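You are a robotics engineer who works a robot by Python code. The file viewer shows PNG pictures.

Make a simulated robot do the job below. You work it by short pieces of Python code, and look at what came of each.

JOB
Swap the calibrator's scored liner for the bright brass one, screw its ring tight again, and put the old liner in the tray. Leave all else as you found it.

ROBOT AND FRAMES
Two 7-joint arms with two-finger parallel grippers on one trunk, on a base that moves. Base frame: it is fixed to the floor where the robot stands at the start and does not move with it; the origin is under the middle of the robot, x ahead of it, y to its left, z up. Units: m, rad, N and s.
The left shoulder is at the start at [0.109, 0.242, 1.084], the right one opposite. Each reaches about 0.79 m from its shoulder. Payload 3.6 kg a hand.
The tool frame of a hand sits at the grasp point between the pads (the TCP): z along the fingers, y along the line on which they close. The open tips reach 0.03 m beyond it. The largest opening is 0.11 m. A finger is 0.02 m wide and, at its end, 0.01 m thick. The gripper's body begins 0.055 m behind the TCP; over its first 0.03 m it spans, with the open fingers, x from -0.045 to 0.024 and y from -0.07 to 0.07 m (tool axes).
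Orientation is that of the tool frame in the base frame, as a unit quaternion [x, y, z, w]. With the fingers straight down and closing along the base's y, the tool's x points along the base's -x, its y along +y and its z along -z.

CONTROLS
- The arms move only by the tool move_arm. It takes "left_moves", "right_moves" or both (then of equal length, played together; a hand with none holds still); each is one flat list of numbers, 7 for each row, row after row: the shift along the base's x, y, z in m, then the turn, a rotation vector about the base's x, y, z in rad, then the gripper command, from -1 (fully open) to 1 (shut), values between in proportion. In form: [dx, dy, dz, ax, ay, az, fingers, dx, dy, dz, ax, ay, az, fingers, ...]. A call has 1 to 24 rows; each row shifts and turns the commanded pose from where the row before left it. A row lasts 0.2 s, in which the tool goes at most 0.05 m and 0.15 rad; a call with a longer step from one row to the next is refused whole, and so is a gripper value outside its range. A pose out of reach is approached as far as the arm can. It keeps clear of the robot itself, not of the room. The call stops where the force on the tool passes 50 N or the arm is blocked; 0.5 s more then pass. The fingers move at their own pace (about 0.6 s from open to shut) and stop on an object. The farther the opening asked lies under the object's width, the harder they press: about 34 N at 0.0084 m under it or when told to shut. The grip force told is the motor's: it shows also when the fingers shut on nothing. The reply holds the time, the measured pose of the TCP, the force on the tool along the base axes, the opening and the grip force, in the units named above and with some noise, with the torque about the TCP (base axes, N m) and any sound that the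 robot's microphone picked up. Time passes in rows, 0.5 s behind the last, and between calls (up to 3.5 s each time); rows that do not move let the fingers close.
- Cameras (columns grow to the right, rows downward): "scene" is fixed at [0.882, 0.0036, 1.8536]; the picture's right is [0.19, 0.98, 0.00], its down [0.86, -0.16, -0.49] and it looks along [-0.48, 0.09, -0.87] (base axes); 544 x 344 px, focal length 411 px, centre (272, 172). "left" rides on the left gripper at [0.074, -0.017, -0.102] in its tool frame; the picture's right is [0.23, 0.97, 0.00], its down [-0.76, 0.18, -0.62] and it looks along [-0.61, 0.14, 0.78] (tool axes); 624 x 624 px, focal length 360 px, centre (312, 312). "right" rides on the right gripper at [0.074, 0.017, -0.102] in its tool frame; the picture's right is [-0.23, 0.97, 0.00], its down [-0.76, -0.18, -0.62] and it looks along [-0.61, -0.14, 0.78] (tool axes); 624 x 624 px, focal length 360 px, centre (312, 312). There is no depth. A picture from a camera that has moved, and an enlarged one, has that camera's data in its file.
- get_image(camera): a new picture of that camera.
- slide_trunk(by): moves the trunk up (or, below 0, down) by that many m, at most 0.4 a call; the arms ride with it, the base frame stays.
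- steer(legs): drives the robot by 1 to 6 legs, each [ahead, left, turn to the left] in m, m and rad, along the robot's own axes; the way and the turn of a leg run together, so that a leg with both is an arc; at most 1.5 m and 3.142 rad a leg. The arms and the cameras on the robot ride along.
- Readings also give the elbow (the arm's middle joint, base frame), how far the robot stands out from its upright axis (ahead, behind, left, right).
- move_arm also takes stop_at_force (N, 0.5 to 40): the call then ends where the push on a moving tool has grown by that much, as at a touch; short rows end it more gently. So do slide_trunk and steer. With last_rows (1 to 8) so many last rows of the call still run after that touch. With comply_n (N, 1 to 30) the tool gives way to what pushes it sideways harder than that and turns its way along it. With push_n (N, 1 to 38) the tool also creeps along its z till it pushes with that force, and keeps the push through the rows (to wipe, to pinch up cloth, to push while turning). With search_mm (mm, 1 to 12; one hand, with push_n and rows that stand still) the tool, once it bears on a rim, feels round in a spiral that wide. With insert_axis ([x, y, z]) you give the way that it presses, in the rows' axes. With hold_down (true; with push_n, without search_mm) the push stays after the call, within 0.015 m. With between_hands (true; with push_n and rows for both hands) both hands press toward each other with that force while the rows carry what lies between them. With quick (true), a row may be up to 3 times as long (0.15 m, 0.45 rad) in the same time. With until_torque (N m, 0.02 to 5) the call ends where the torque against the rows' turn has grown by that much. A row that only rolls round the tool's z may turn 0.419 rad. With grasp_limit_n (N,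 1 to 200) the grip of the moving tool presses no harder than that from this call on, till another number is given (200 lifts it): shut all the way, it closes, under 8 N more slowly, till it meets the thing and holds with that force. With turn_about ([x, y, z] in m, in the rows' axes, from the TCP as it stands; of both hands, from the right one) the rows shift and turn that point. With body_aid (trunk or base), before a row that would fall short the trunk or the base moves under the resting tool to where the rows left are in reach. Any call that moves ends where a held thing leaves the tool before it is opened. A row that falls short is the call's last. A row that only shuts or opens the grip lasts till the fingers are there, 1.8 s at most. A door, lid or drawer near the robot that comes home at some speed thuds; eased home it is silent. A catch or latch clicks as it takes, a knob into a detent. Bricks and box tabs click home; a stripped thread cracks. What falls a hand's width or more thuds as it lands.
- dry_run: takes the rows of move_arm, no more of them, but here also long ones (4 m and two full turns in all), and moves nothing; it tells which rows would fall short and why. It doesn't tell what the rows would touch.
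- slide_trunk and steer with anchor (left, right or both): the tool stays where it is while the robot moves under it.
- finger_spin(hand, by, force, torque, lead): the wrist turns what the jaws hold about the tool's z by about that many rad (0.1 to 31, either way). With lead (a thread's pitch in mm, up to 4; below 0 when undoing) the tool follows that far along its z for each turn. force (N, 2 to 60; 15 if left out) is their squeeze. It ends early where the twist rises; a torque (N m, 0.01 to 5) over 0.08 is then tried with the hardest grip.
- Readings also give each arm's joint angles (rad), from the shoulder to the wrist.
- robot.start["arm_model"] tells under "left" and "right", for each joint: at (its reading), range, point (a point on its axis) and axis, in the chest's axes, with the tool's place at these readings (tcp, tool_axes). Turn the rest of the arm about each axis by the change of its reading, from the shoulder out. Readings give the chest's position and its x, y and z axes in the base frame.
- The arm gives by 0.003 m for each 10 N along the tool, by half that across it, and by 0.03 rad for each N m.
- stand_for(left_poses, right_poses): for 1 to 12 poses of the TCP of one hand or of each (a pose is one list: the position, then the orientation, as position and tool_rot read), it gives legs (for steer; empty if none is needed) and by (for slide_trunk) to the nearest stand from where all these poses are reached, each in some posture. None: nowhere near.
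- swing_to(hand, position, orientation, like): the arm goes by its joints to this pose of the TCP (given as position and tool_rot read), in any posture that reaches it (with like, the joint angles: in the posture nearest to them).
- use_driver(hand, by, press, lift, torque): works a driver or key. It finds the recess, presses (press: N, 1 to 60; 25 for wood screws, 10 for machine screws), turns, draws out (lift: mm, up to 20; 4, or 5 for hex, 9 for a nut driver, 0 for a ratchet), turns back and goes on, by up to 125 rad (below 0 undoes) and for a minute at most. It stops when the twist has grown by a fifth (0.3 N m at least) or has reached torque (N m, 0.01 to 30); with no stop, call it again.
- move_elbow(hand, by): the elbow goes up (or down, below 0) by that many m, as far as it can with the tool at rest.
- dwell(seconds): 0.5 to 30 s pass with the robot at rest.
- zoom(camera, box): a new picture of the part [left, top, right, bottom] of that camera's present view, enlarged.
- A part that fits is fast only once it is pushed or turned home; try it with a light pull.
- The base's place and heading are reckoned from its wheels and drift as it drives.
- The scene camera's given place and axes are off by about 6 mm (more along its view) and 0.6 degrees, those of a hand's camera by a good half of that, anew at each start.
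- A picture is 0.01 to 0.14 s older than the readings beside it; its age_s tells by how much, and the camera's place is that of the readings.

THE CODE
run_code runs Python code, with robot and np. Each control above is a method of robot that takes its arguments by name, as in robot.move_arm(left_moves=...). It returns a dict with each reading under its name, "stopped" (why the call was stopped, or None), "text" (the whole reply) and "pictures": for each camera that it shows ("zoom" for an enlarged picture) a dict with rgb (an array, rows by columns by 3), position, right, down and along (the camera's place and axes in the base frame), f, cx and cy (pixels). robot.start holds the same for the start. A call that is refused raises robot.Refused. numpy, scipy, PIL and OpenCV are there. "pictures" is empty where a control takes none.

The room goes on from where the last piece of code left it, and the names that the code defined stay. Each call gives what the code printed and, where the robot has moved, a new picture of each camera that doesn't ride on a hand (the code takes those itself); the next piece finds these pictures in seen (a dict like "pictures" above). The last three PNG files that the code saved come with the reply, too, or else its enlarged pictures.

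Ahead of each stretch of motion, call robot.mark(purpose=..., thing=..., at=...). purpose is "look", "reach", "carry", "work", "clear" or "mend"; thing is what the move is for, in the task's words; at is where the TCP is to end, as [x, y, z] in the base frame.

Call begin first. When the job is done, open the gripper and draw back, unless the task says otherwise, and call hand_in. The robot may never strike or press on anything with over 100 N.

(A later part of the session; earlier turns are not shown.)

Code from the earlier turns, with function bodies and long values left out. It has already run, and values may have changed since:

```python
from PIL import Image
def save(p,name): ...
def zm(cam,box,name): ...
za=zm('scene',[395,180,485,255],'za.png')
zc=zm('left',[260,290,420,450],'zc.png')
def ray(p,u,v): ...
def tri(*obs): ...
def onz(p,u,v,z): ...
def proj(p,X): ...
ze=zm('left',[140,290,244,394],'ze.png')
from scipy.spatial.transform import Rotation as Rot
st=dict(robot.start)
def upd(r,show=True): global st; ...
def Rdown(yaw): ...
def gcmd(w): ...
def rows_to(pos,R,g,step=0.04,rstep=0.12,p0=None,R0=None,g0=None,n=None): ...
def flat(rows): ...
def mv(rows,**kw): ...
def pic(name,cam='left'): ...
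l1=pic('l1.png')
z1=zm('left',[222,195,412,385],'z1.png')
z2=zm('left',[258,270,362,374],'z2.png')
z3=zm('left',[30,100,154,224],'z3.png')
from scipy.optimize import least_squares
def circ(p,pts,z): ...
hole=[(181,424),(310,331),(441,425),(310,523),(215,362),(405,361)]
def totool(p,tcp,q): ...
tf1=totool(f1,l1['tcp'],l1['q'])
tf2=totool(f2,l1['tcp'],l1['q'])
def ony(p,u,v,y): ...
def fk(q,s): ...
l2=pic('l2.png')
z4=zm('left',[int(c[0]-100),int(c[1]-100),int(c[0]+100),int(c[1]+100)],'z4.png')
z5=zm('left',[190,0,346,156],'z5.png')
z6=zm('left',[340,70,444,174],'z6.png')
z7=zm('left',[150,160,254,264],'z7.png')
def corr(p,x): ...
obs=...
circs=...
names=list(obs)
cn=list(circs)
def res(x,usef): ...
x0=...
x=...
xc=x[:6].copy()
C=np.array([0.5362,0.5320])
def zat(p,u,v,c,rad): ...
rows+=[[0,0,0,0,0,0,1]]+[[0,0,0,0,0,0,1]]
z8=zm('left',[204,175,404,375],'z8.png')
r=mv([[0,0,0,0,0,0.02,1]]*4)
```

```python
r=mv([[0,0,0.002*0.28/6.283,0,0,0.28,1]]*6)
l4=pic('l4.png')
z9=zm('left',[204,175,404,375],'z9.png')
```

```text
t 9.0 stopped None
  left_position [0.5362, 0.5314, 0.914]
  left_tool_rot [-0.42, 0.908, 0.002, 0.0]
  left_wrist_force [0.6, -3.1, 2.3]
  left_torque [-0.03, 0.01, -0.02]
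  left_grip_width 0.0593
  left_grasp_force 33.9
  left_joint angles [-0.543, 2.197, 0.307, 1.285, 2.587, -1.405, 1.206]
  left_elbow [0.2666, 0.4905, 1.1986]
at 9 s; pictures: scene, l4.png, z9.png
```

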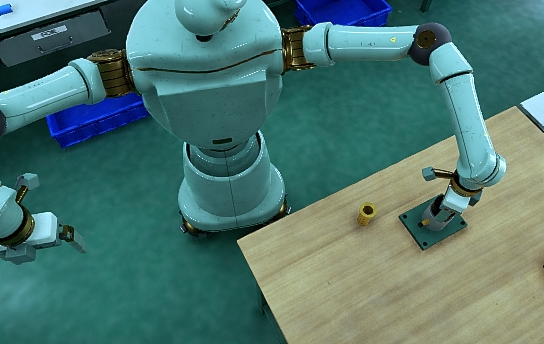

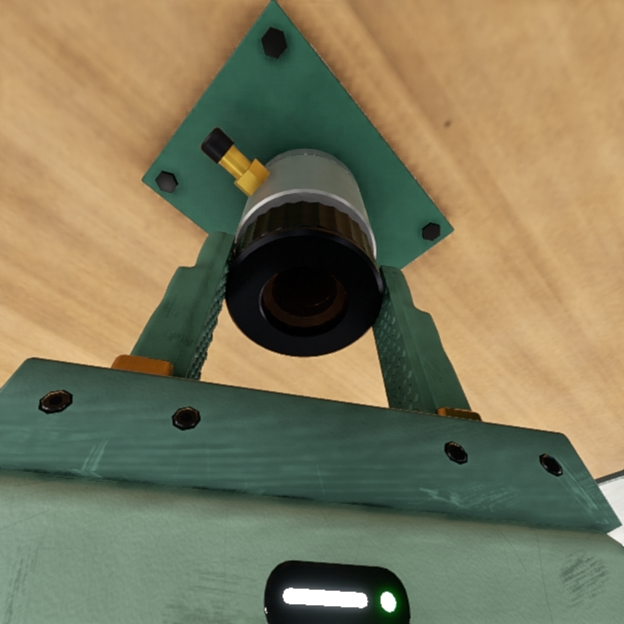

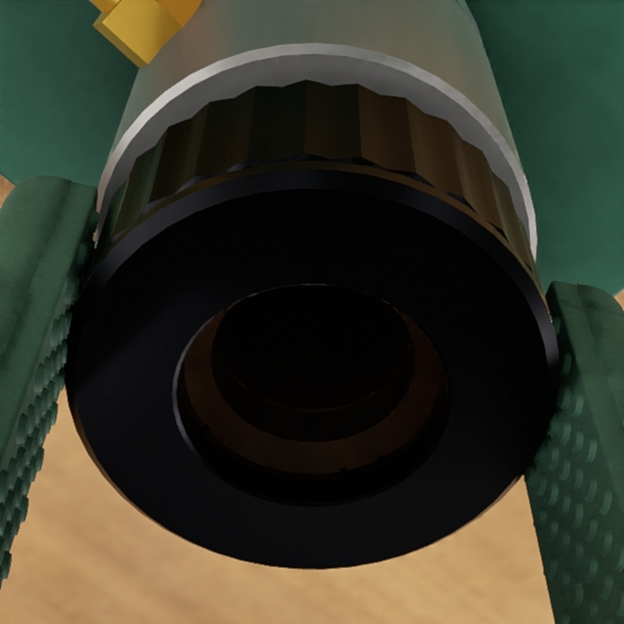

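```python
r=upd(robot.finger_spin(hand='left',by=-22,force=20,lead=-2.5))
print(r['text'])
l5=pic('l5.png')
z10=zm('left',[204,175,404,375],'z10.png')
```

```text
t 48.2 stopped it has come off its thread and is still held
  left_position [0.5376, 0.5319, 0.9258]
  left_tool_rot [0.941, -0.338, 0.002, 0.006]
  left_wrist_force [0.6, 0.0, -0.3]
  left_torque [-0.02, 0.01, 0.02]
  left_grip_width 0.0596
  left_grasp_force 20.1
  left_joint angles [-0.485, 2.328, 0.089, 1.264, 2.8, -1.319, 2.635]
  left_elbow [0.2757, 0.4666, 1.2231]
time: 48.2
left_position: [0.5376, 0.5319, 0.9258]
left_tool_rot: [0.941, -0.338, 0.002, 0.006]
left_wrist_force: [0.6, 0.0, -0.3]
left_torque: [-0.02, 0.01, 0.02]
left_grip_width: 0.0596
left_grasp_force: 20.1
left_joint angles: [-0.485, 2.328, 0.089, 1.264, 2.8, -1.319, 2.635]
left_elbow: [0.2757, 0.4666, 1.2231]
right_position: [0.5532, -0.3545, 1.1059]
right_tool_rot: [0.001, 1.0, 0.001, -0.002]
right_wrist_force: [0.0, -0.7, -0.1]
right_torque: [-0.02, 0.0, -0.03]
right_grip_width: 0.11
right_grasp_force: 0.1
right_joint angles: [2.365, 0.864, -1.723, 1.344, -2.229, 2.449, 2.698]
right_elbow: [0.3041, -0.4623, 1.1939]
trunk travel left (down, up): [-0.201, 0.562]
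robot x, y, heading: [0.0005, 0.0, -0.001]
stands out: [0.631, 0.27, 0.592, 0.527]
chest position: [0.09, 0.001, 1.0881]
chest axes: [[0.9681, 0.0, -0.2506], [0.0, 1.0, -0.0002], [0.2506, 0.0002, 0.9681]]
fingers rolled: -17.279
strokes: 7
stopped: it has come off its thread and is still held
at 48 s; pictures: scene, l5.png, z10.png
```

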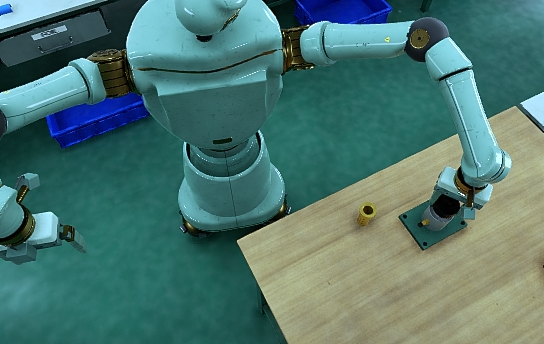

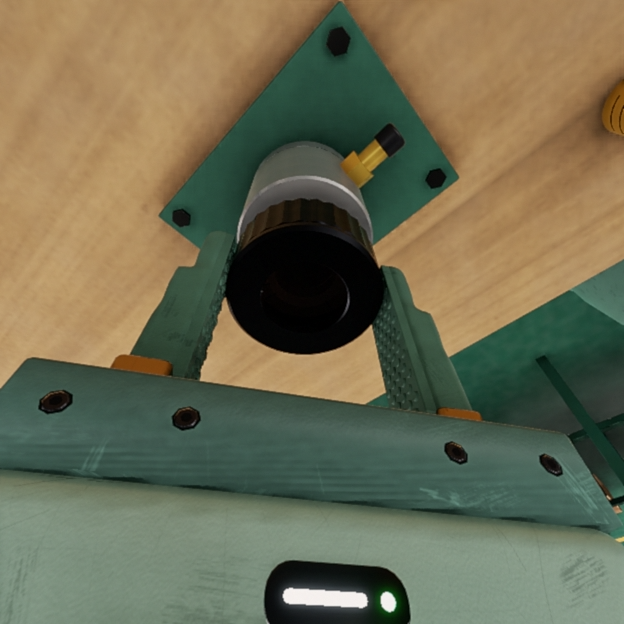

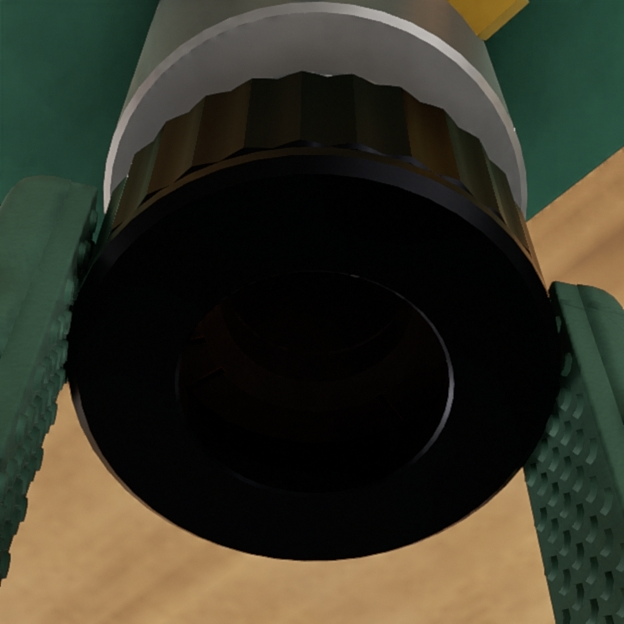

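```python
print('back edge',onz(corr(l2,xc),624,408,0.80),onz(corr(l2,xc),572,433,0.80))
off_state=dict(st)
SP=np.array([0.50,0.69])
robot.mark(purpose='carry',thing="calibrator's ring",at=[0.50,0.69,0.832])
p0=np.array(st['left_position'])
rows=[[0,0,0.008,0,0,0,1],[0,0,0.012,0,0,0,1],[0,0,0.018,0,0,0,1]]
p1=p0+[0,0,0.038]
rows+=rows_to([*SP,1.0],Rdown(0.3),1,rstep=0.145,p0=p1)
print(len(rows),robot.dry_run(left_moves=flat(rows))['text'])
r=mv(rows)
l6=pic('l6.png')
s1=zm('scene',[395,180,485,255],'s1.png')
```

```text
back edge [0.98056798 0.65557089 0.8       ] [0.99636811 0.59401213 0.8       ]
18 every row is in reach
t 49.2 stopped stopped in row 4 (left hand): the held thing left the tool; the commanded pose is now the measured one
  left_position [0.5364, 0.536, 0.9651]
  left_tool_rot [0.932, -0.362, 0.001, 0.005]
  left_wrist_force [0.3, 0.5, 0.0]
  left_torque [-0.02, 0.03, -0.02]
  left_grip_width 0.0002
  left_grasp_force 26.5
  left_joint angles [-0.431, 2.258, 0.223, 1.23, 2.737, -1.513, 2.707]
  left_elbow [0.2618, 0.4805, 1.2235]
at 49 s; pictures: scene, l6.png, s1.png
```

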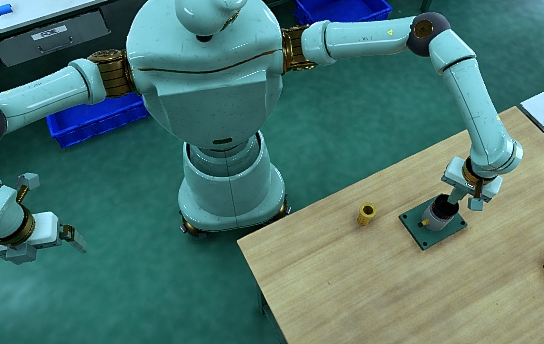

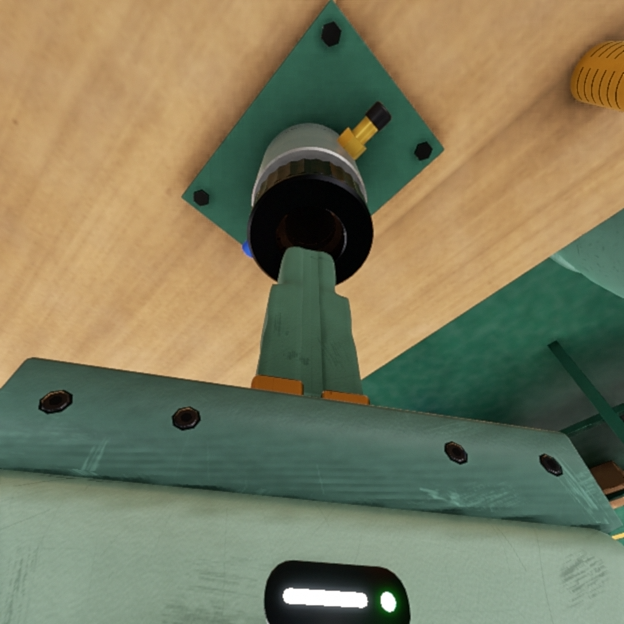

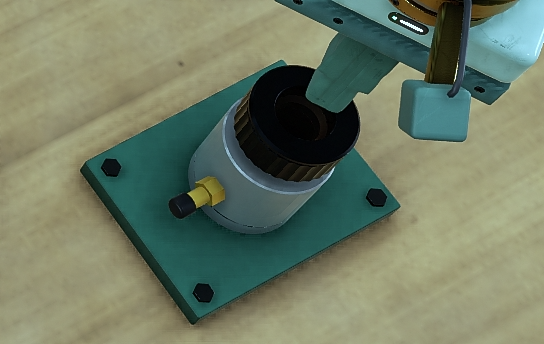

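```python
z11=zm('left',[222,115,402,295],'z11.png')
print(r['text'])
def bright(p,name,g=0.45):
    Image.fromarray((255*(p['rgb']/255.)**g).astype(np.uint8)).save(name)
for nm,p,body,rb,kt in [('z8',z8,(305,43),(306,80),(305,155)),('z9',z9,(305,42),(306,80),(305,155)),('z10',z10,(305,1),(305,71),(305,141))]:
    print(nm,zat(p,*body,C,0.0314)[0],zat(p,*rb,C,0.0305)[0],zat(p,*kt,C,0.0305)[0])
for nm,p,pt in [('z8',z8,(315,568)),('z9',z9,(315,569)),('z10',z10,(315,560))]:
    print(nm,'far rim',zat(p,*pt,C,0.029)[1])
bright(z8,'b8.png');bright(z10,'b10.png');bright(z11,'b11.png')
```

```text
time: 49.2
left_position: [0.5364, 0.536, 0.9651]
left_tool_rot: [0.932, -0.362, 0.001, 0.005]
left_wrist_force: [0.3, 0.5, 0.0]
left_torque: [-0.02, 0.03, -0.02]
left_grip_width: 0.0002
left_grasp_force: 26.5
left_joint angles: [-0.431, 2.258, 0.223, 1.23, 2.737, -1.513, 2.707]
left_elbow: [0.2618, 0.4805, 1.2235]
right_position: [0.5531, -0.3546, 1.1058]
right_tool_rot: [0.001, 1.0, 0.001, -0.002]
right_wrist_force: [0.1, 0.2, -0.3]
right_torque: [0.01, 0.0, 0.01]
right_grip_width: 0.11
right_grasp_force: 0.1
right_joint angles: [2.367, 0.864, -1.723, 1.344, -2.229, 2.449, 2.697]
right_elbow: [0.3041, -0.4623, 1.1939]
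left joints allow a turn about the tool's z of: [6.109, -0.349]
trunk travel left (down, up): [-0.201, 0.562]
robot x, y, heading: [0.0005, 0.0, -0.001]
stands out: [0.628, 0.27, 0.594, 0.527]
chest position: [0.0909, 0.0003, 1.0867]
chest axes: [[0.968, 0.0, -0.2511], [0.0, 1.0, -0.0001], [0.2511, 0.0001, 0.968]]
stopped in row 4 (left hand): the held thing left the tool; the commanded pose is now the measured one
z8 0.8787 0.8884 0.9087
z9 0.8758 0.886 0.9066
z10 0.8772 0.9002 0.92
z8 far rim 0.9095
z9 far rim 0.9088
z10 far rim 0.9214
at 49 s; pictures: b8.png, b10.png, b11.png
```

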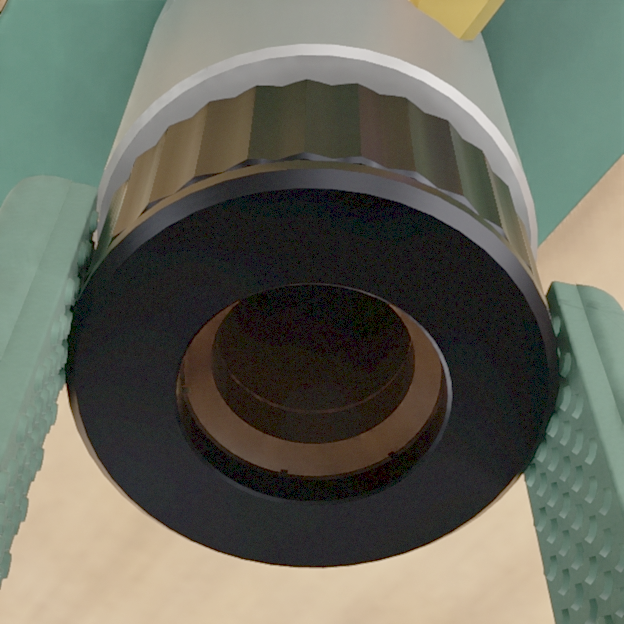

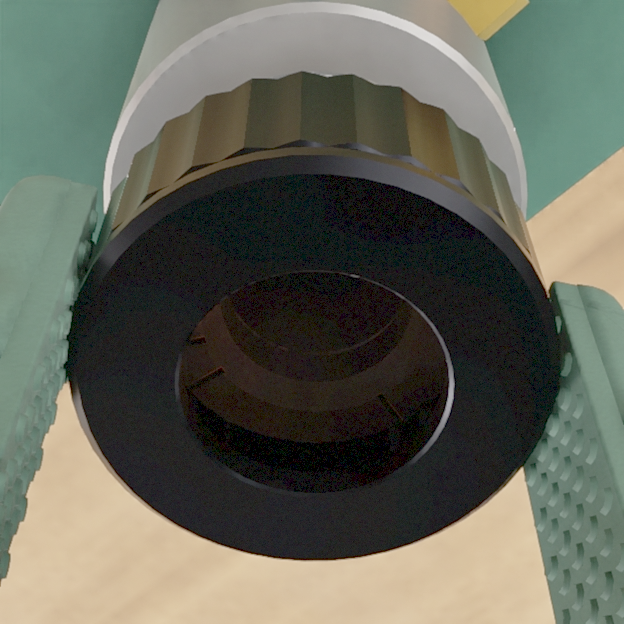

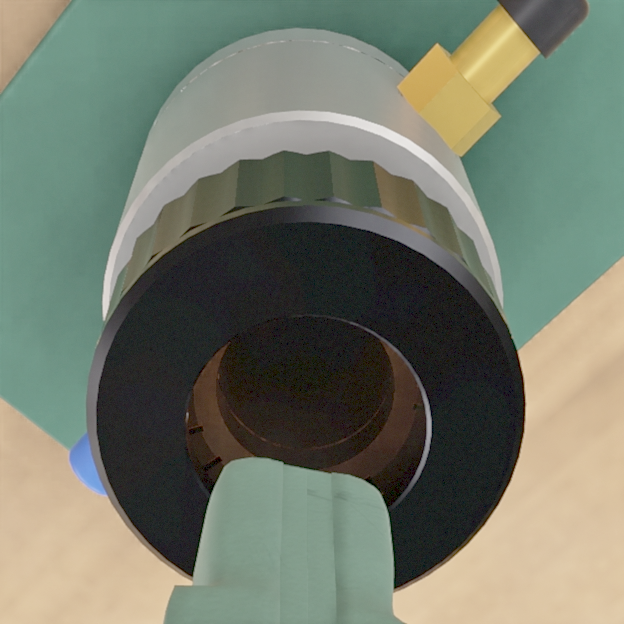

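```python
p=z11
print('now',zat(p,305,111,C,0.0314)[0],zat(p,287,151,C,0.0305)[0],zat(p,285,198,C,0.0305)[0])
for z in (0.91,0.914,0.918,0.922):
    print(z,circ(corr(z11,xc),[(305,221),(97,410),(516,410),(170,272),(445,274)],z),circ(corr(z11,xc),[(186,420),(306,315),(427,420),(385,345),(222,347)],z))
a=np.hstack([za['rgb'][40:240,200:400],s1['rgb'][40:240,200:400]])
Image.fromarray((255*(a/255.)**0.5).astype(np.uint8)).resize((1200,600),Image.LANCZOS).save('cmp.png')
for z in (0.909,0.915,0.921): print(proj(za,[0.543,0.515,z]))
```

```text
now 0.8795 0.8964 0.9163
0.91 (array([0.5326, 0.533 ]), np.float64(0.029), np.float64(0.0002)) (array([0.5329, 0.5329]), np.float64(0.0168), np.float64(0.00013))
0.914 (array([0.5344, 0.532 ]), np.float64(0.0283), np.float64(0.0002)) (array([0.5347, 0.5319]), np.float64(0.0163), np.float64(0.00013))
0.918 (array([0.5362, 0.5311]), np.float64(0.0276), np.float64(0.00019)) (array([0.5365, 0.531 ]), np.float64(0.0159), np.float64(0.00013))
0.922 (array([0.5379, 0.5301]), np.float64(0.0268), np.float64(0.00019)) (array([0.5382, 0.53  ]), np.float64(0.0155), np.float64(0.00012))
[301.34463085 118.14311292]
[305.42066384 113.58187965]
[309.53844755 108.97392575]
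at 49 s; pictures: cmp.png
```

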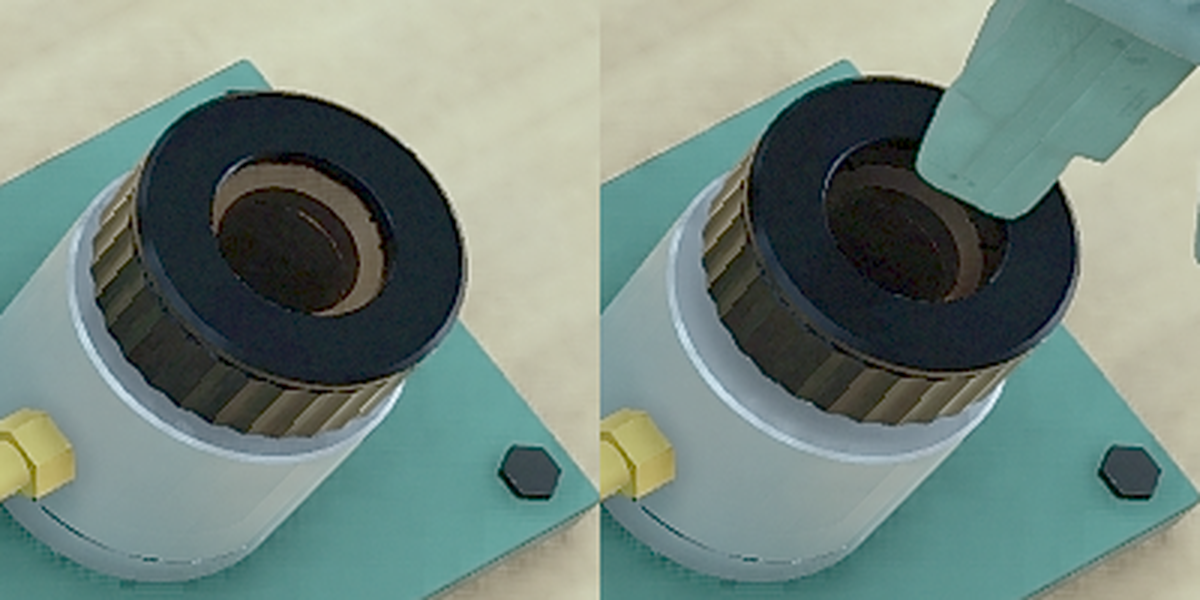

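```python
C=np.array([0.5367,0.5319])
robot.mark(purpose='mend',thing="calibrator's ring",at=[*C,0.924])
rows=rows_to([*C,0.953],Rdown(1.85),gcmd(0.08),n=4)
rows+=rows_to([*C,0.924],Rdown(1.3),gcmd(0.08),n=4,p0=[*C,0.953],R0=Rdown(1.85))
rows+=[[0,0,0,0,0,0,gcmd(0.08)],[0,0,0,0,0,0,1],[0,0,0,0,0,0,1]]
r=mv(rows,grasp_limit_n=200)
z12=zm('left',[204,175,404,375],'z12.png')
if abs(st['left_grip_width']-0.0593)<0.003 and not r['stopped']:
    r=mv([[0,0,0.004,0,0,0,1]]*6,stop_at_force=7)
z13=zm('left',[204,150,429,375],'z13.png')
```

```text
t 52.2 stopped None
  left_position [0.5384, 0.5309, 0.9255]
  left_tool_rot [-0.604, 0.797, -0.001, -0.003]
  left_wrist_force [1.8, -0.3, 1.2]
  left_torque [-0.01, -0.04, 0.0]
  left_grip_width 0.0594
  left_grasp_force 34.3
  left_joint angles [-0.583, 2.129, 0.471, 1.267, 2.525, -1.539, 1.723]
  left_elbow [0.2584, 0.4979, 1.1808]
t 53.2 stopped stopped in row 3 (left hand): the force on the tool changed by as much as was asked; the commanded pose now lies on the row's line, as far along as the tool got
  left_position [0.5381, 0.5312, 0.9255]
  left_tool_rot [-0.604, 0.797, -0.001, -0.003]
  left_wrist_force [0.2, -0.6, 0.1]
  left_torque [-0.05, 0.0, -0.02]
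  left_grip_width 0.0594
  left_grasp_force 34.1
  left_joint angles [-0.581, 2.129, 0.468, 1.267, 2.527, -1.539, 1.721]
  left_elbow [0.2584, 0.4979, 1.1808]
at 53 s; pictures: scene, z12.png, z13.png
```

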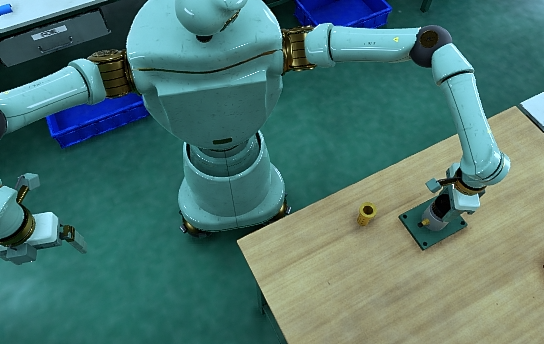

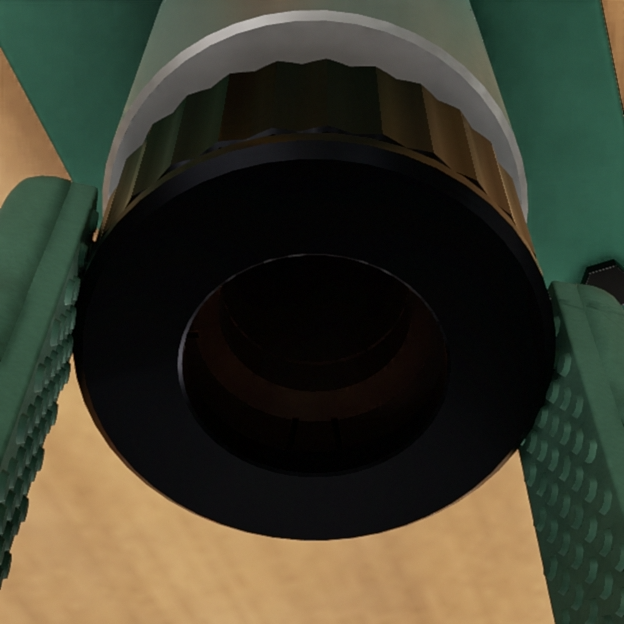

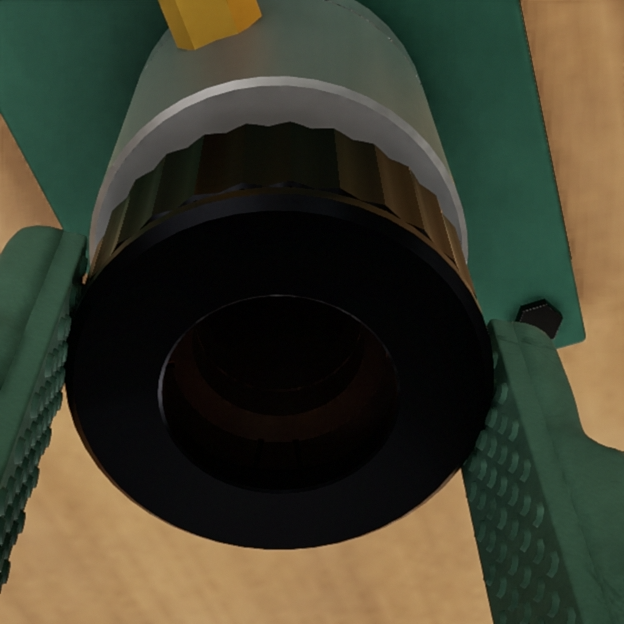

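```python
robot.mark(purpose='work',thing="calibrator's ring",at=[*C,0.95])
rows=[[-0.0002,0.0001,0.0002,0,0,0.22,1]]*5+[[0,0,0.004,0,0,0.01,1]]*6
print(robot.dry_run(left_moves=flat(rows))['text'])
r=mv(rows,stop_at_force=9)
z14=zm('left',[204,130,449,375],'z14.png')
```

```text
every row is in reach
t 55.8 stopped None
  left_position [0.5359, 0.5324, 0.9509]
  left_tool_rot [0.943, -0.333, 0.001, 0.0]
  left_wrist_force [-0.1, 0.2, -0.4]
  left_torque [-0.01, 0.03, -0.01]
  left_grip_width 0.0594
  left_grasp_force 33.8
  left_joint angles [-0.44, 2.285, 0.168, 1.262, 2.738, -1.429, 2.735]
  left_elbow [0.2649, 0.4764, 1.2259]
at 56 s; pictures: scene, z14.png
```

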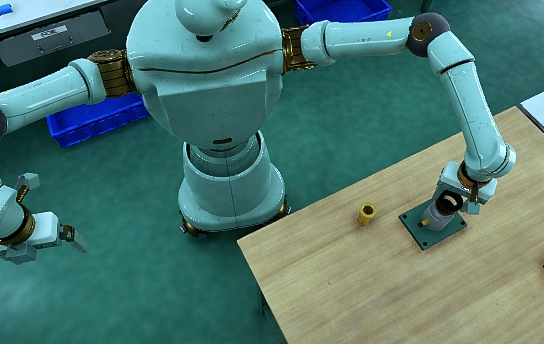

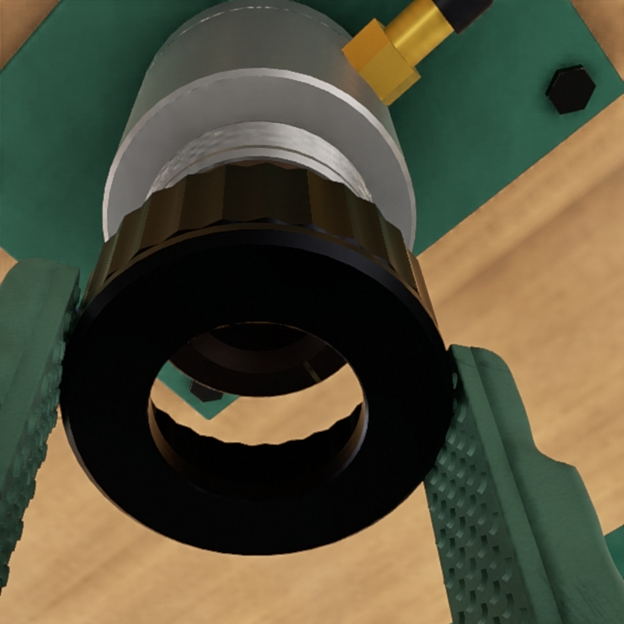

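```python
robot.mark(purpose='carry',thing="calibrator's ring",at=[0.50,0.69,0.833])
p0=np.array(st['left_position'])
rows=[[0,0,0.016,0,0,0,1]]
rows+=rows_to([*SP,0.99],Rdown(0.3),1,rstep=0.148,p0=p0+[0,0,0.016])
print(len(rows),robot.dry_run(left_moves=flat(rows))['text'])
r=mv(rows)
l6=pic('l6.png')
s1=zm('scene',[395,180,485,255],'s1.png')
```

```text
16 every row is in reach
t 59.6 stopped None
  left_position [0.4988, 0.6899, 0.9877]
  left_tool_rot [-0.147, 0.989, 0.001, -0.001]
  left_wrist_force [0.0, -0.4, -1.1]
  left_torque [-0.02, -0.03, -0.03]
  left_grip_width 0.0594
  left_grasp_force 33.8
  left_joint angles [-0.895, 2.175, 0.782, 0.349, 2.73, -2.023, 0.279]
  left_elbow [0.2938, 0.4863, 1.1443]
at 60 s; pictures: scene, l6.png, s1.png
```

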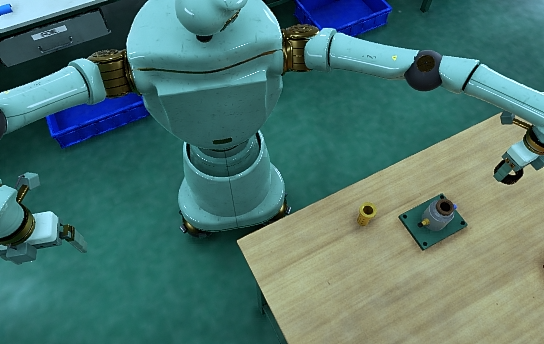

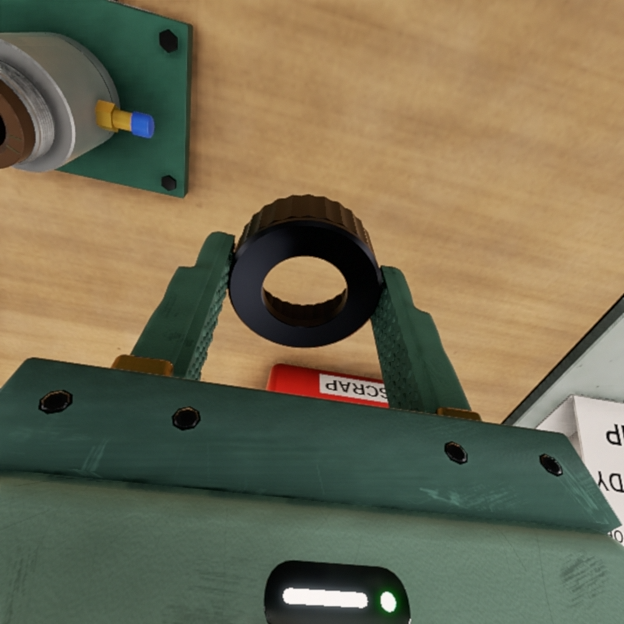

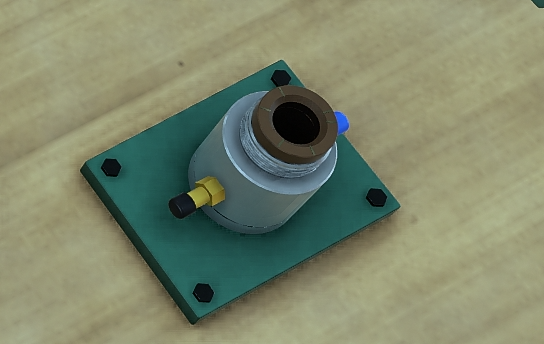

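```python
z15=zm('left',[250,300,430,480],'z15.png')
z16=zm('left',[444,370,624,550],'z16.png')
z17=zm('left',[0,20,160,180],'z17.png')
q6=corr(l6,xc)
print(onz(q6,273,365,0.802),onz(q6,383,380,0.802),onz(q6,503,423,0.802),onz(q6,624,294,0.802))
```

```text
[0.71485434 0.76795453 0.802     ] [0.67232236 0.89460409 0.802     ] [0.66142649 1.09029923 0.802     ] [0.45053217 1.02452645 0.802     ]
at 60 s; pictures: z15.png, z16.png, z17.png
```

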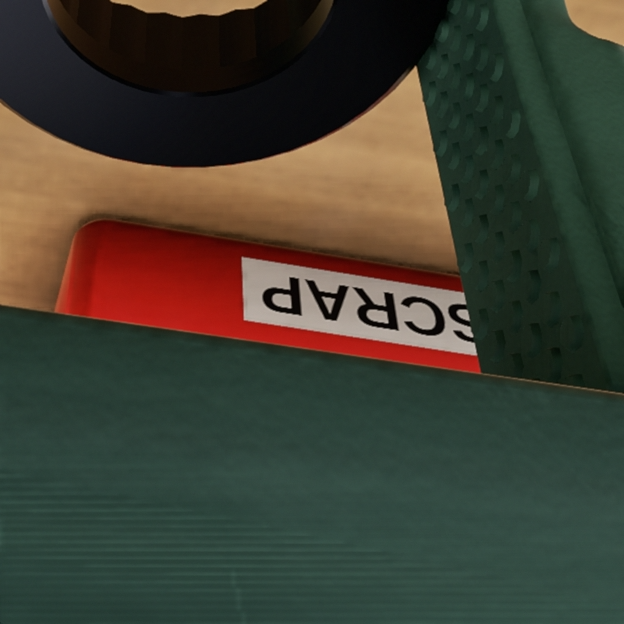

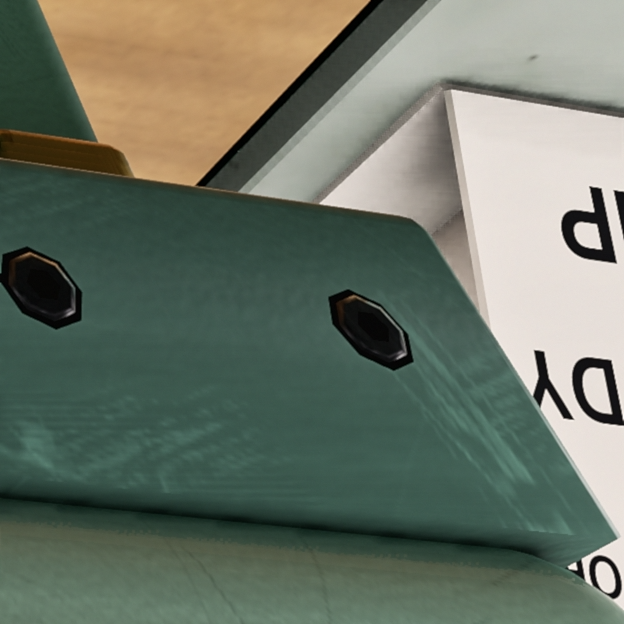

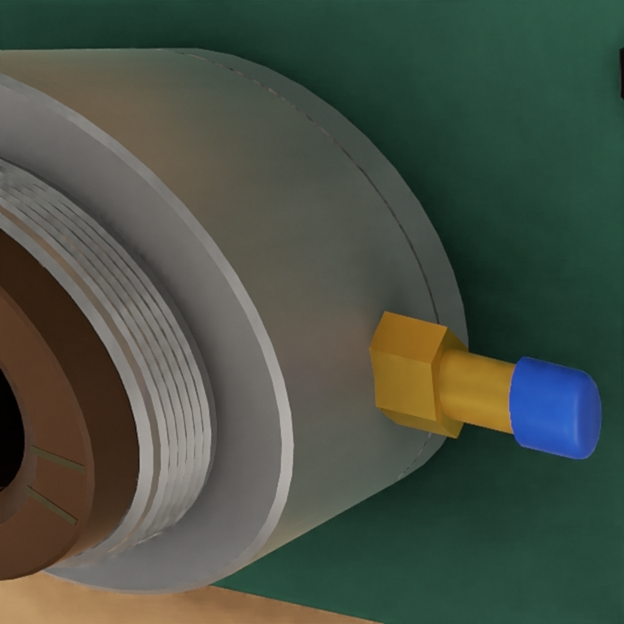

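```python
rows=rows_to([*SP,0.843],Rdown(0.3),1,step=0.03)
r=mv(rows)
r=mv([[0,0,-0.002,0,0,0,1]]*9,stop_at_force=4)
z18=zm('left',[184,130,429,375],'z18.png')
```

```text
t 61.2 stopped None
  left_position [0.5011, 0.6895, 0.8437]
  left_tool_rot [-0.151, 0.989, -0.001, 0.0]
  left_wrist_force [0.1, -0.2, 0.1]
  left_torque [0.01, 0.04, 0.0]
  left_grip_width 0.0594
  left_grasp_force 34.0
  left_joint angles [-1.182, 2.11, 0.764, 0.492, 2.698, -1.587, 0.122]
  left_elbow [0.2866, 0.498, 1.0852]
t 62.5 stopped stopped in row 4 (left hand): the force on the tool changed by as much as was asked; the commanded pose now lies on the row's line, as far along as the tool got
  left_position [0.5007, 0.6896, 0.8384]
  left_tool_rot [-0.152, 0.988, -0.001, 0.0]
  left_wrist_force [0.0, -0.4, -0.7]
  left_torque [-0.01, 0.0, 0.01]
  left_grip_width 0.0594
  left_grasp_force 34.1
  left_joint angles [-1.18, 2.133, 0.663, 0.475, 2.789, -1.56, 0.089]
  left_elbow [0.2899, 0.4937, 1.0847]
at 63 s; pictures: scene, z18.png
```

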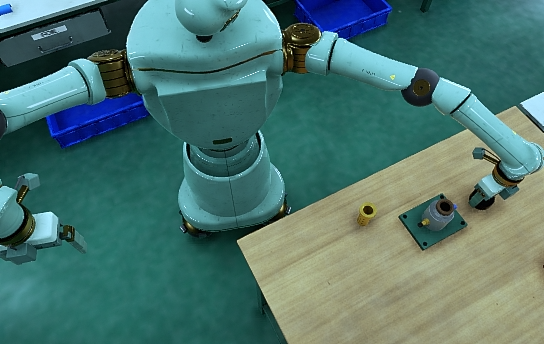

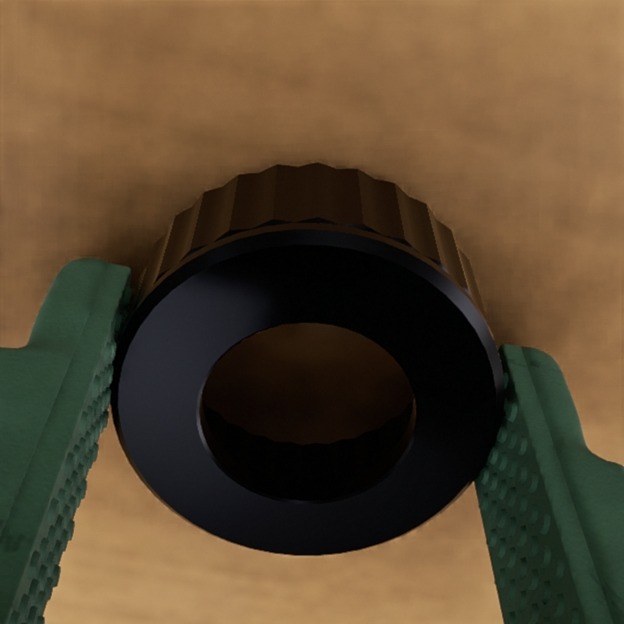

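```python
ring_put=dict(st)
robot.mark(purpose='clear',thing="calibrator's ring",at=[0.503,0.68,0.90])
g=gcmd(0.078)
p0=np.array(st['left_position'])
rows=[[0,0,-0.0007,0,0,0,1],[0,0,0,0,0,0,g],[0,0,0.02,0,0,0,g],[0.002,-0.008,0.04,0,0,0,g]]
r=mv(rows)
l7=pic('l7.png')
robot.mark(purpose='reach',thing="scored liner",at=[*C,0.925])
g=gcmd(0.066)
p0=np.array(st['left_position'])
pa=np.array([0.512,0.645,0.955])
rows=rows_to(pa,Rdown(0.3),g,step=0.04)+rows_to([*C,0.958],Rdown(0.3),g,p0=pa,R0=Rdown(0.3),step=0.035)+[[0,0,0,0,0,0,g]]
r=mv(rows)
l8=pic('l8.png')
z19=zm('left',[222,125,402,305],'z19.png')
q=list(Rdown(0.3).as_quat())
poses=[[0.74,0.87,0.91]+q,[0.72,0.85,1.0]+q,[*C,0.925]+q,[*C,1.02]+q,[0.50,0.345,0.89]+q,[0.5,0.69,0.838]+q]
print(robot.stand_for(left_poses=[[float(v) for v in p] for p in poses])['text'])
```

```text
t 64.2 stopped None
  left_position [0.503, 0.6831, 0.8984]
  left_tool_rot [-0.152, 0.988, -0.001, 0.0]
  left_wrist_force [-0.5, 0.2, 0.9]
  left_torque [-0.03, -0.01, -0.03]
  left_grip_width 0.0784
  left_grasp_force 0.0
  left_joint angles [-0.944, 2.101, 0.602, 0.599, 2.719, -1.667, 0.213]
  left_elbow [0.2793, 0.5021, 1.1227]
t 65.9 stopped None
  left_position [0.5361, 0.5291, 0.957]
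  left_tool_rot [-0.152, 0.988, -0.001, 0.0]
  left_wrist_force [-0.7, 0.1, -0.6]
  left_torque [-0.02, -0.04, 0.02]
  left_grip_width 0.0663
  left_grasp_force 0.0
  left_joint angles [-0.513, 2.14, 0.473, 1.26, 2.566, -1.632, 0.768]
  left_elbow [0.2505, 0.4988, 1.1934]
legs: [[0.225, 0.45, 0.0]]
by: 0.1
at 66 s; pictures: scene, l7.png, l8.png, z19.png
```

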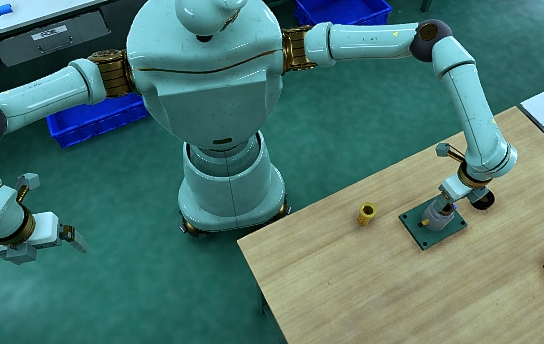

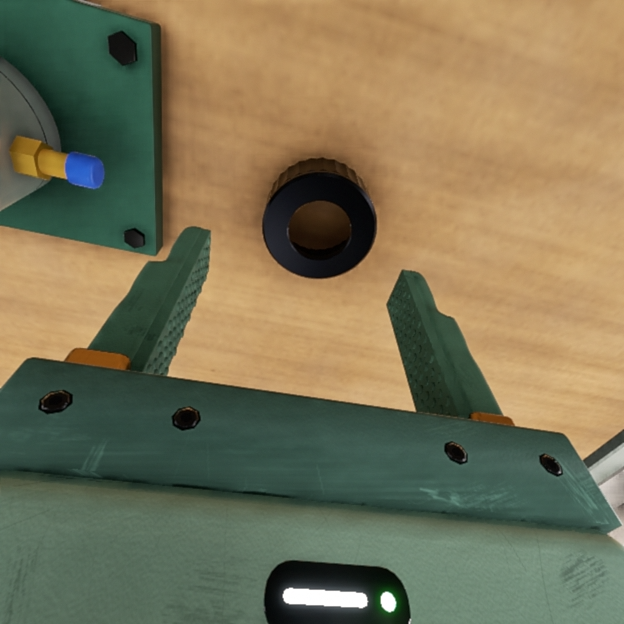

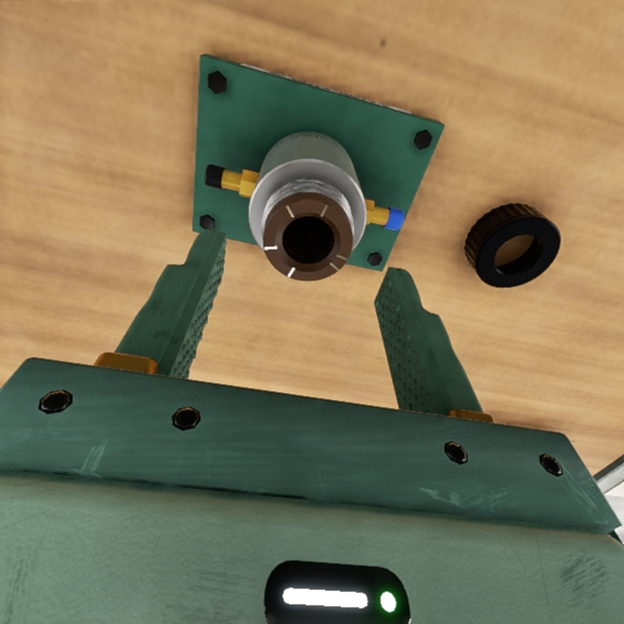

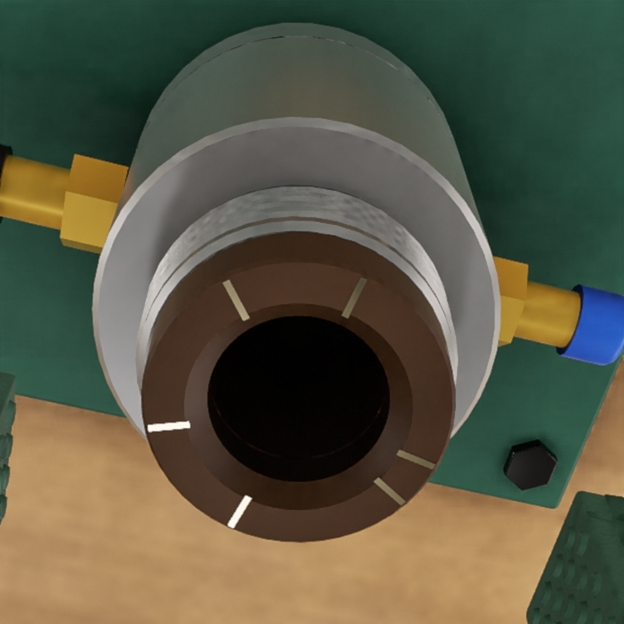

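```python
tc=dict(position=np.array([0.0745,-0.0173,-0.1025]),right=tf1['right'],down=tf1['down'],along=tf1['along'])
tcc=corr(tc,xc)
def toolcam(p):
    d=dict(p);d.update(tcc);return d
def viatcp(p,s=None):
    s=s or st
    R=Rot.from_quat(s['left_tool_rot']);d=dict(p)
    d['position']=np.array(s['left_position'])+R.apply(tcc['position'])
    for k in('right','down','along'): d[k]=R.apply(tcc[k])
    return d
top=[(298,262),(146,410),(450,410),(300,540),(224,282),(364,277),(229,526),(404,503)]
for q_ in (corr(z19,xc),viatcp(z19)):
    for z in (0.900,0.903,0.906,0.909): print(z,circ(q_,top,z))
    print('body',circ(q_,[(298,117),(93,310),(500,310),(150,180),(450,185)],0.877))
    c,rad,_=circ(q_,top,0.905)
    print('flange bottom',zat(q_,298,231,c,rad+0.0004),'neck top',zat(q_,298,221,c,0.0245),'neck base',zat(q_,298,186,c,0.0245))
print('z17',[circ(corr(z17,xc),[(0,289),(60,360),(94,480),(75,545),(0,578)],z) for z in (0.9,0.903,0.906,0.909)])
for z in (0.872,0.876,0.88): print('brass',z,circ(corr(z3,xc),[(135,305),(205,235),(354,380),(280,444)],z),circ(corr(ze,xc),[(203,412),(268,371),(353,432),(290,473)],z),circ(corr(z3,xc),[(44,270),(160,160),(419,410),(305,518)],z))
```

```text
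0.9 (array([0.5388, 0.5321]), np.float64(0.0219), np.float64(0.00012))
0.903 (array([0.5374, 0.5313]), np.float64(0.0214), np.float64(0.00012))
0.906 (array([0.5361, 0.5305]), np.float64(0.021), np.float64(0.00012))
0.909 (array([0.5347, 0.5297]), np.float64(0.0206), np.float64(0.00011))
body (array([0.5369, 0.5307]), np.float64(0.0317), np.float64(0.00015))
flange bottom [np.float64(0.8806), np.float64(0.7591)] neck top [np.float64(0.8849), np.float64(0.7436)] neck base [np.float64(0.8695), np.float64(0.7159)]
0.9 (array([0.538 , 0.5314]), np.float64(0.0216), np.float64(0.00012))
0.903 (array([0.5366, 0.5306]), np.float64(0.0212), np.float64(0.00012))
0.906 (array([0.5353, 0.5298]), np.float64(0.0208), np.float64(0.00012))
0.909 (array([0.5339, 0.529 ]), np.float64(0.0204), np.float64(0.00011))
body (array([0.5363, 0.5301]), np.float64(0.0313), np.float64(0.00015))
flange bottom [np.float64(0.8806), np.float64(0.7613)] neck top [np.float64(0.8858), np.float64(0.745)] neck base [np.float64(0.8707), np.float64(0.7178)]
z17 [(array([0.5384, 0.5308]), np.float64(0.0216), np.float64(0.00019)), (array([0.5367, 0.5327]), np.float64(0.0213), np.float64(0.00019)), (array([0.5349, 0.5346]), np.float64(0.0209), np.float64(0.00019)), (array([0.5332, 0.5364]), np.float64(0.0206), np.float64(0.00018))]
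brass 0.872 (array([0.4999, 0.3458]), np.float64(0.013), np.float64(2e-05)) (array([0.5003, 0.3438]), np.float64(0.013), np.float64(3e-05)) (array([0.5013, 0.3447]), np.float64(0.0222), np.float64(0.0))
brass 0.876 (array([0.4977, 0.3474]), np.float64(0.0128), np.float64(2e-05)) (array([0.4958, 0.3448]), np.float64(0.0128), np.float64(3e-05)) (array([0.4991, 0.3464]), np.float64(0.0219), np.float64(0.0))
brass 0.88 (array([0.4955, 0.3491]), np.float64(0.0125), np.float64(2e-05)) (array([0.4914, 0.3458]), np.float64(0.0126), np.float64(3e-05)) (array([0.4969, 0.3481]), np.float64(0.0215), np.float64(0.0))
at 66 s; pictures: none, as the robot has not moved
```

```python
C=np.array([0.5369,0.5315])
print(zat(z17,94,480,np.array([0.5367,0.5327]),0.0213),zat(z17,139,450,np.array([0.5367,0.5327]),0.022))
g=gcmd(0.066)
rows=rows_to([*C,0.9235],Rdown(0.3),g,step=0.012)+[[0,0,0,0,0,0,1]]*2
r=mv(rows)
z20=zm('left',[204,150,404,350],'z20.png')
old_grip=dict(st)
if 0.040<st['left_grip_width']<0.0455 and not r['stopped']:
    robot.mark(purpose='carry',thing="scored liner",at=[0.745,0.88,0.90])
    r=mv([[0,0,0.004,0,0,0,1]]*4,stop_at_force=15)
z21=zm('left',[204,150,404,350],'z21.png')
```

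```text
[np.float64(0.9035), np.float64(0.8636)] [np.float64(0.8953), np.float64(0.8476)]
t 67.5 stopped None
  left_position [0.5386, 0.532, 0.9243]
  left_tool_rot [-0.147, 0.989, -0.001, -0.002]
  left_wrist_force [0.0, -0.3, -0.2]
  left_torque [0.02, -0.01, -0.02]
  left_grip_width 0.0435
  left_grasp_force 33.8
  left_joint angles [-0.59, 2.128, 0.48, 1.264, 2.52, -1.543, 0.721]
  left_elbow [0.2588, 0.4995, 1.1814]
t 68.7 stopped None
  left_position [0.5377, 0.5321, 0.9401]
  left_tool_rot [-0.147, 0.989, -0.001, -0.002]
  left_wrist_force [0.0, -1.2, -2.5]
  left_torque [-0.04, 0.0, -0.01]
  left_grip_width 0.0435
  left_grasp_force 34.0
  left_joint angles [-0.555, 2.135, 0.475, 1.257, 2.545, -1.585, 0.733]
  left_elbow [0.2575, 0.4986, 1.1856]
at 69 s; pictures: scene, z20.png, z21.png
```

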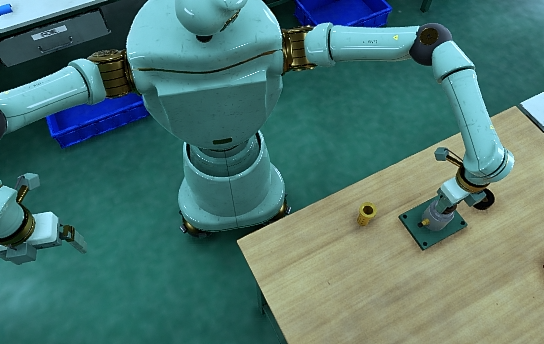

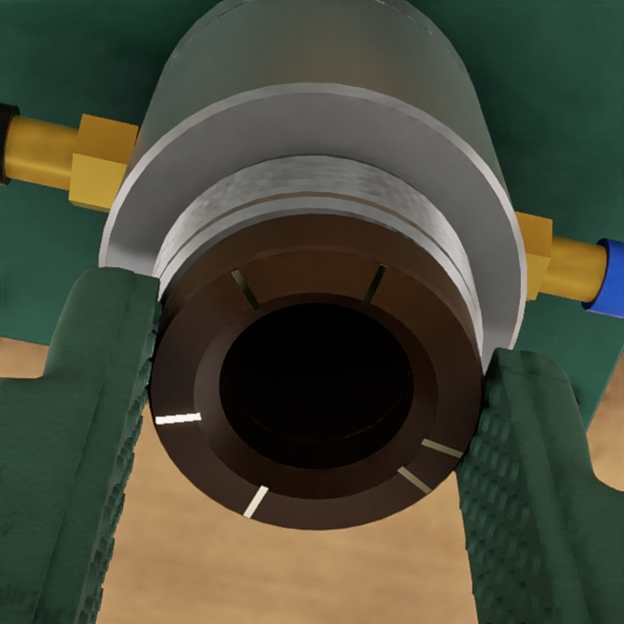

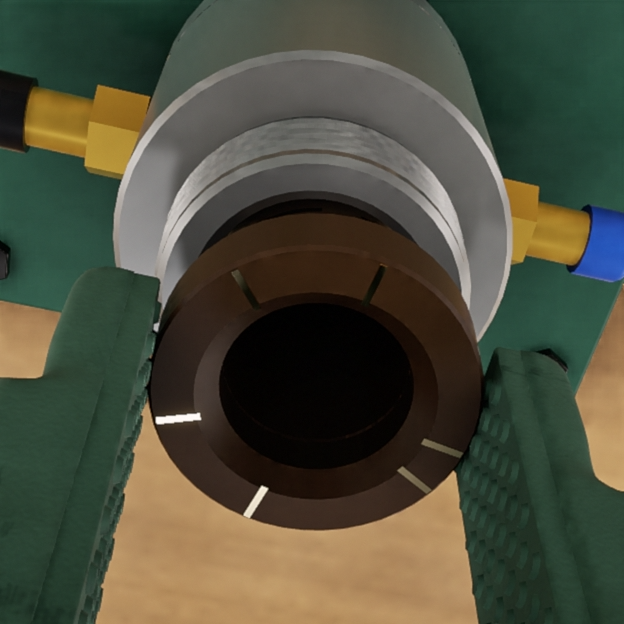

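```python
r=mv([[0,0,0.008,0,0,0,1]]+[[0,0,0.0115,0,0,0,1]]*6)
l9=pic('l9.png')
s2=zm('scene',[400,130,520,240],'s2.png')
nn=np.array([0.959,0.282]);tt=np.array([-0.282,0.959])
def rel(P,b,h,yaw):
    d=np.array(P[:2])-b;c,s=np.cos(h),np.sin(h)
    return [float(v) for v in [c*d[0]+s*d[1],-s*d[0]+c*d[1],P[2],*Rdown(yaw-h).as_quat()]]
for n_,t_,h in [(0.165,0.36,-0.25),(0.17,0.40,-0.3),(0.18,0.36,0)]:
    b=n_*nn+t_*tt
    print('stand',b,h)
    T=0.955*nn+0.61*tt
    for nm,P in [('tray',[*T,0.90]),('tray hi',[*T,0.97]),('cal',[*C,0.925]),('cal hi',[*C,1.02]),('brass',[0.5,0.345,0.895]),('brass hi',[0.5,0.345,1.0]),('ring',[0.5,0.69,0.838])]:
        pp=rel(P,b,h,0.3)
        print('  ',nm,np.round(pp[:3],3),robot.stand_for(left_poses=[pp])['text'].replace('\n',' '))
```

```text
t 70.6 stopped None
  left_position [0.5385, 0.5331, 1.0171]
  left_tool_rot [-0.147, 0.989, 0.002, -0.002]
  left_wrist_force [0.3, 0.8, -1.4]
  left_torque [-0.03, -0.02, 0.0]
  left_grip_width 0.0435
  left_grasp_force 33.4
  left_joint angles [-0.426, 2.201, 0.457, 1.173, 2.691, -1.792, 0.78]
  left_elbow [0.2519, 0.4839, 1.2166]
stand [0.056715 0.39177 ] -0.25
   tray [0.551 0.618 0.9  ] legs: [[0.075, 0.075, 0.0]] by: 0.0
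   tray hi [0.551 0.618 0.97 ] legs: [[0.075, 0.075, 0.0]] by: 0.0
   cal [0.431 0.254 0.925] legs: [] by: 0.0
   cal hi [0.431 0.254 1.02 ] legs: [] by: 0.0
   brass [0.441 0.064 0.895] legs: [] by: 0.0
   brass hi [0.441 0.064 1.   ] legs: [] by: 0.0
   ring [0.356 0.399 0.838] legs: [] by: 0.0
stand [0.05023 0.43154] -0.3
   tray [0.538 0.609 0.9  ] legs: [[0.075, 0.075, 0.0]] by: 0.0
   tray hi [0.538 0.609 0.97 ] legs: [[0.075, 0.075, 0.0]] by: 0.0
   cal [0.435 0.239 0.925] legs: [] by: 0.0
   cal hi [0.435 0.239 1.02 ] legs: [] by: 0.0
   brass [0.455 0.05  0.895] legs: [] by: 0.0
   brass hi [0.455 0.05  1.   ] legs: [] by: 0.0
   ring [0.353 0.38  0.838] legs: [] by: 0.0
stand [0.0711 0.396 ] 0
   tray [0.673 0.458 0.9  ] legs: [[0.15, 0.0, 0.0]] by: 0.0
   tray hi [0.673 0.458 0.97 ] legs: [[0.15, 0.0, 0.0]] by: 0.0
   cal [0.466 0.136 0.925] legs: [] by: 0.0
   cal hi [0.466 0.136 1.02 ] legs: [] by: 0.0
   brass [ 0.429 -0.051  0.895] legs: [] by: 0.0
   brass hi [ 0.429 -0.051  1.   ] legs: [] by: 0.0
   ring [0.429 0.294 0.838] legs: [] by: 0.0
at 71 s; pictures: scene, l9.png, s2.png
```

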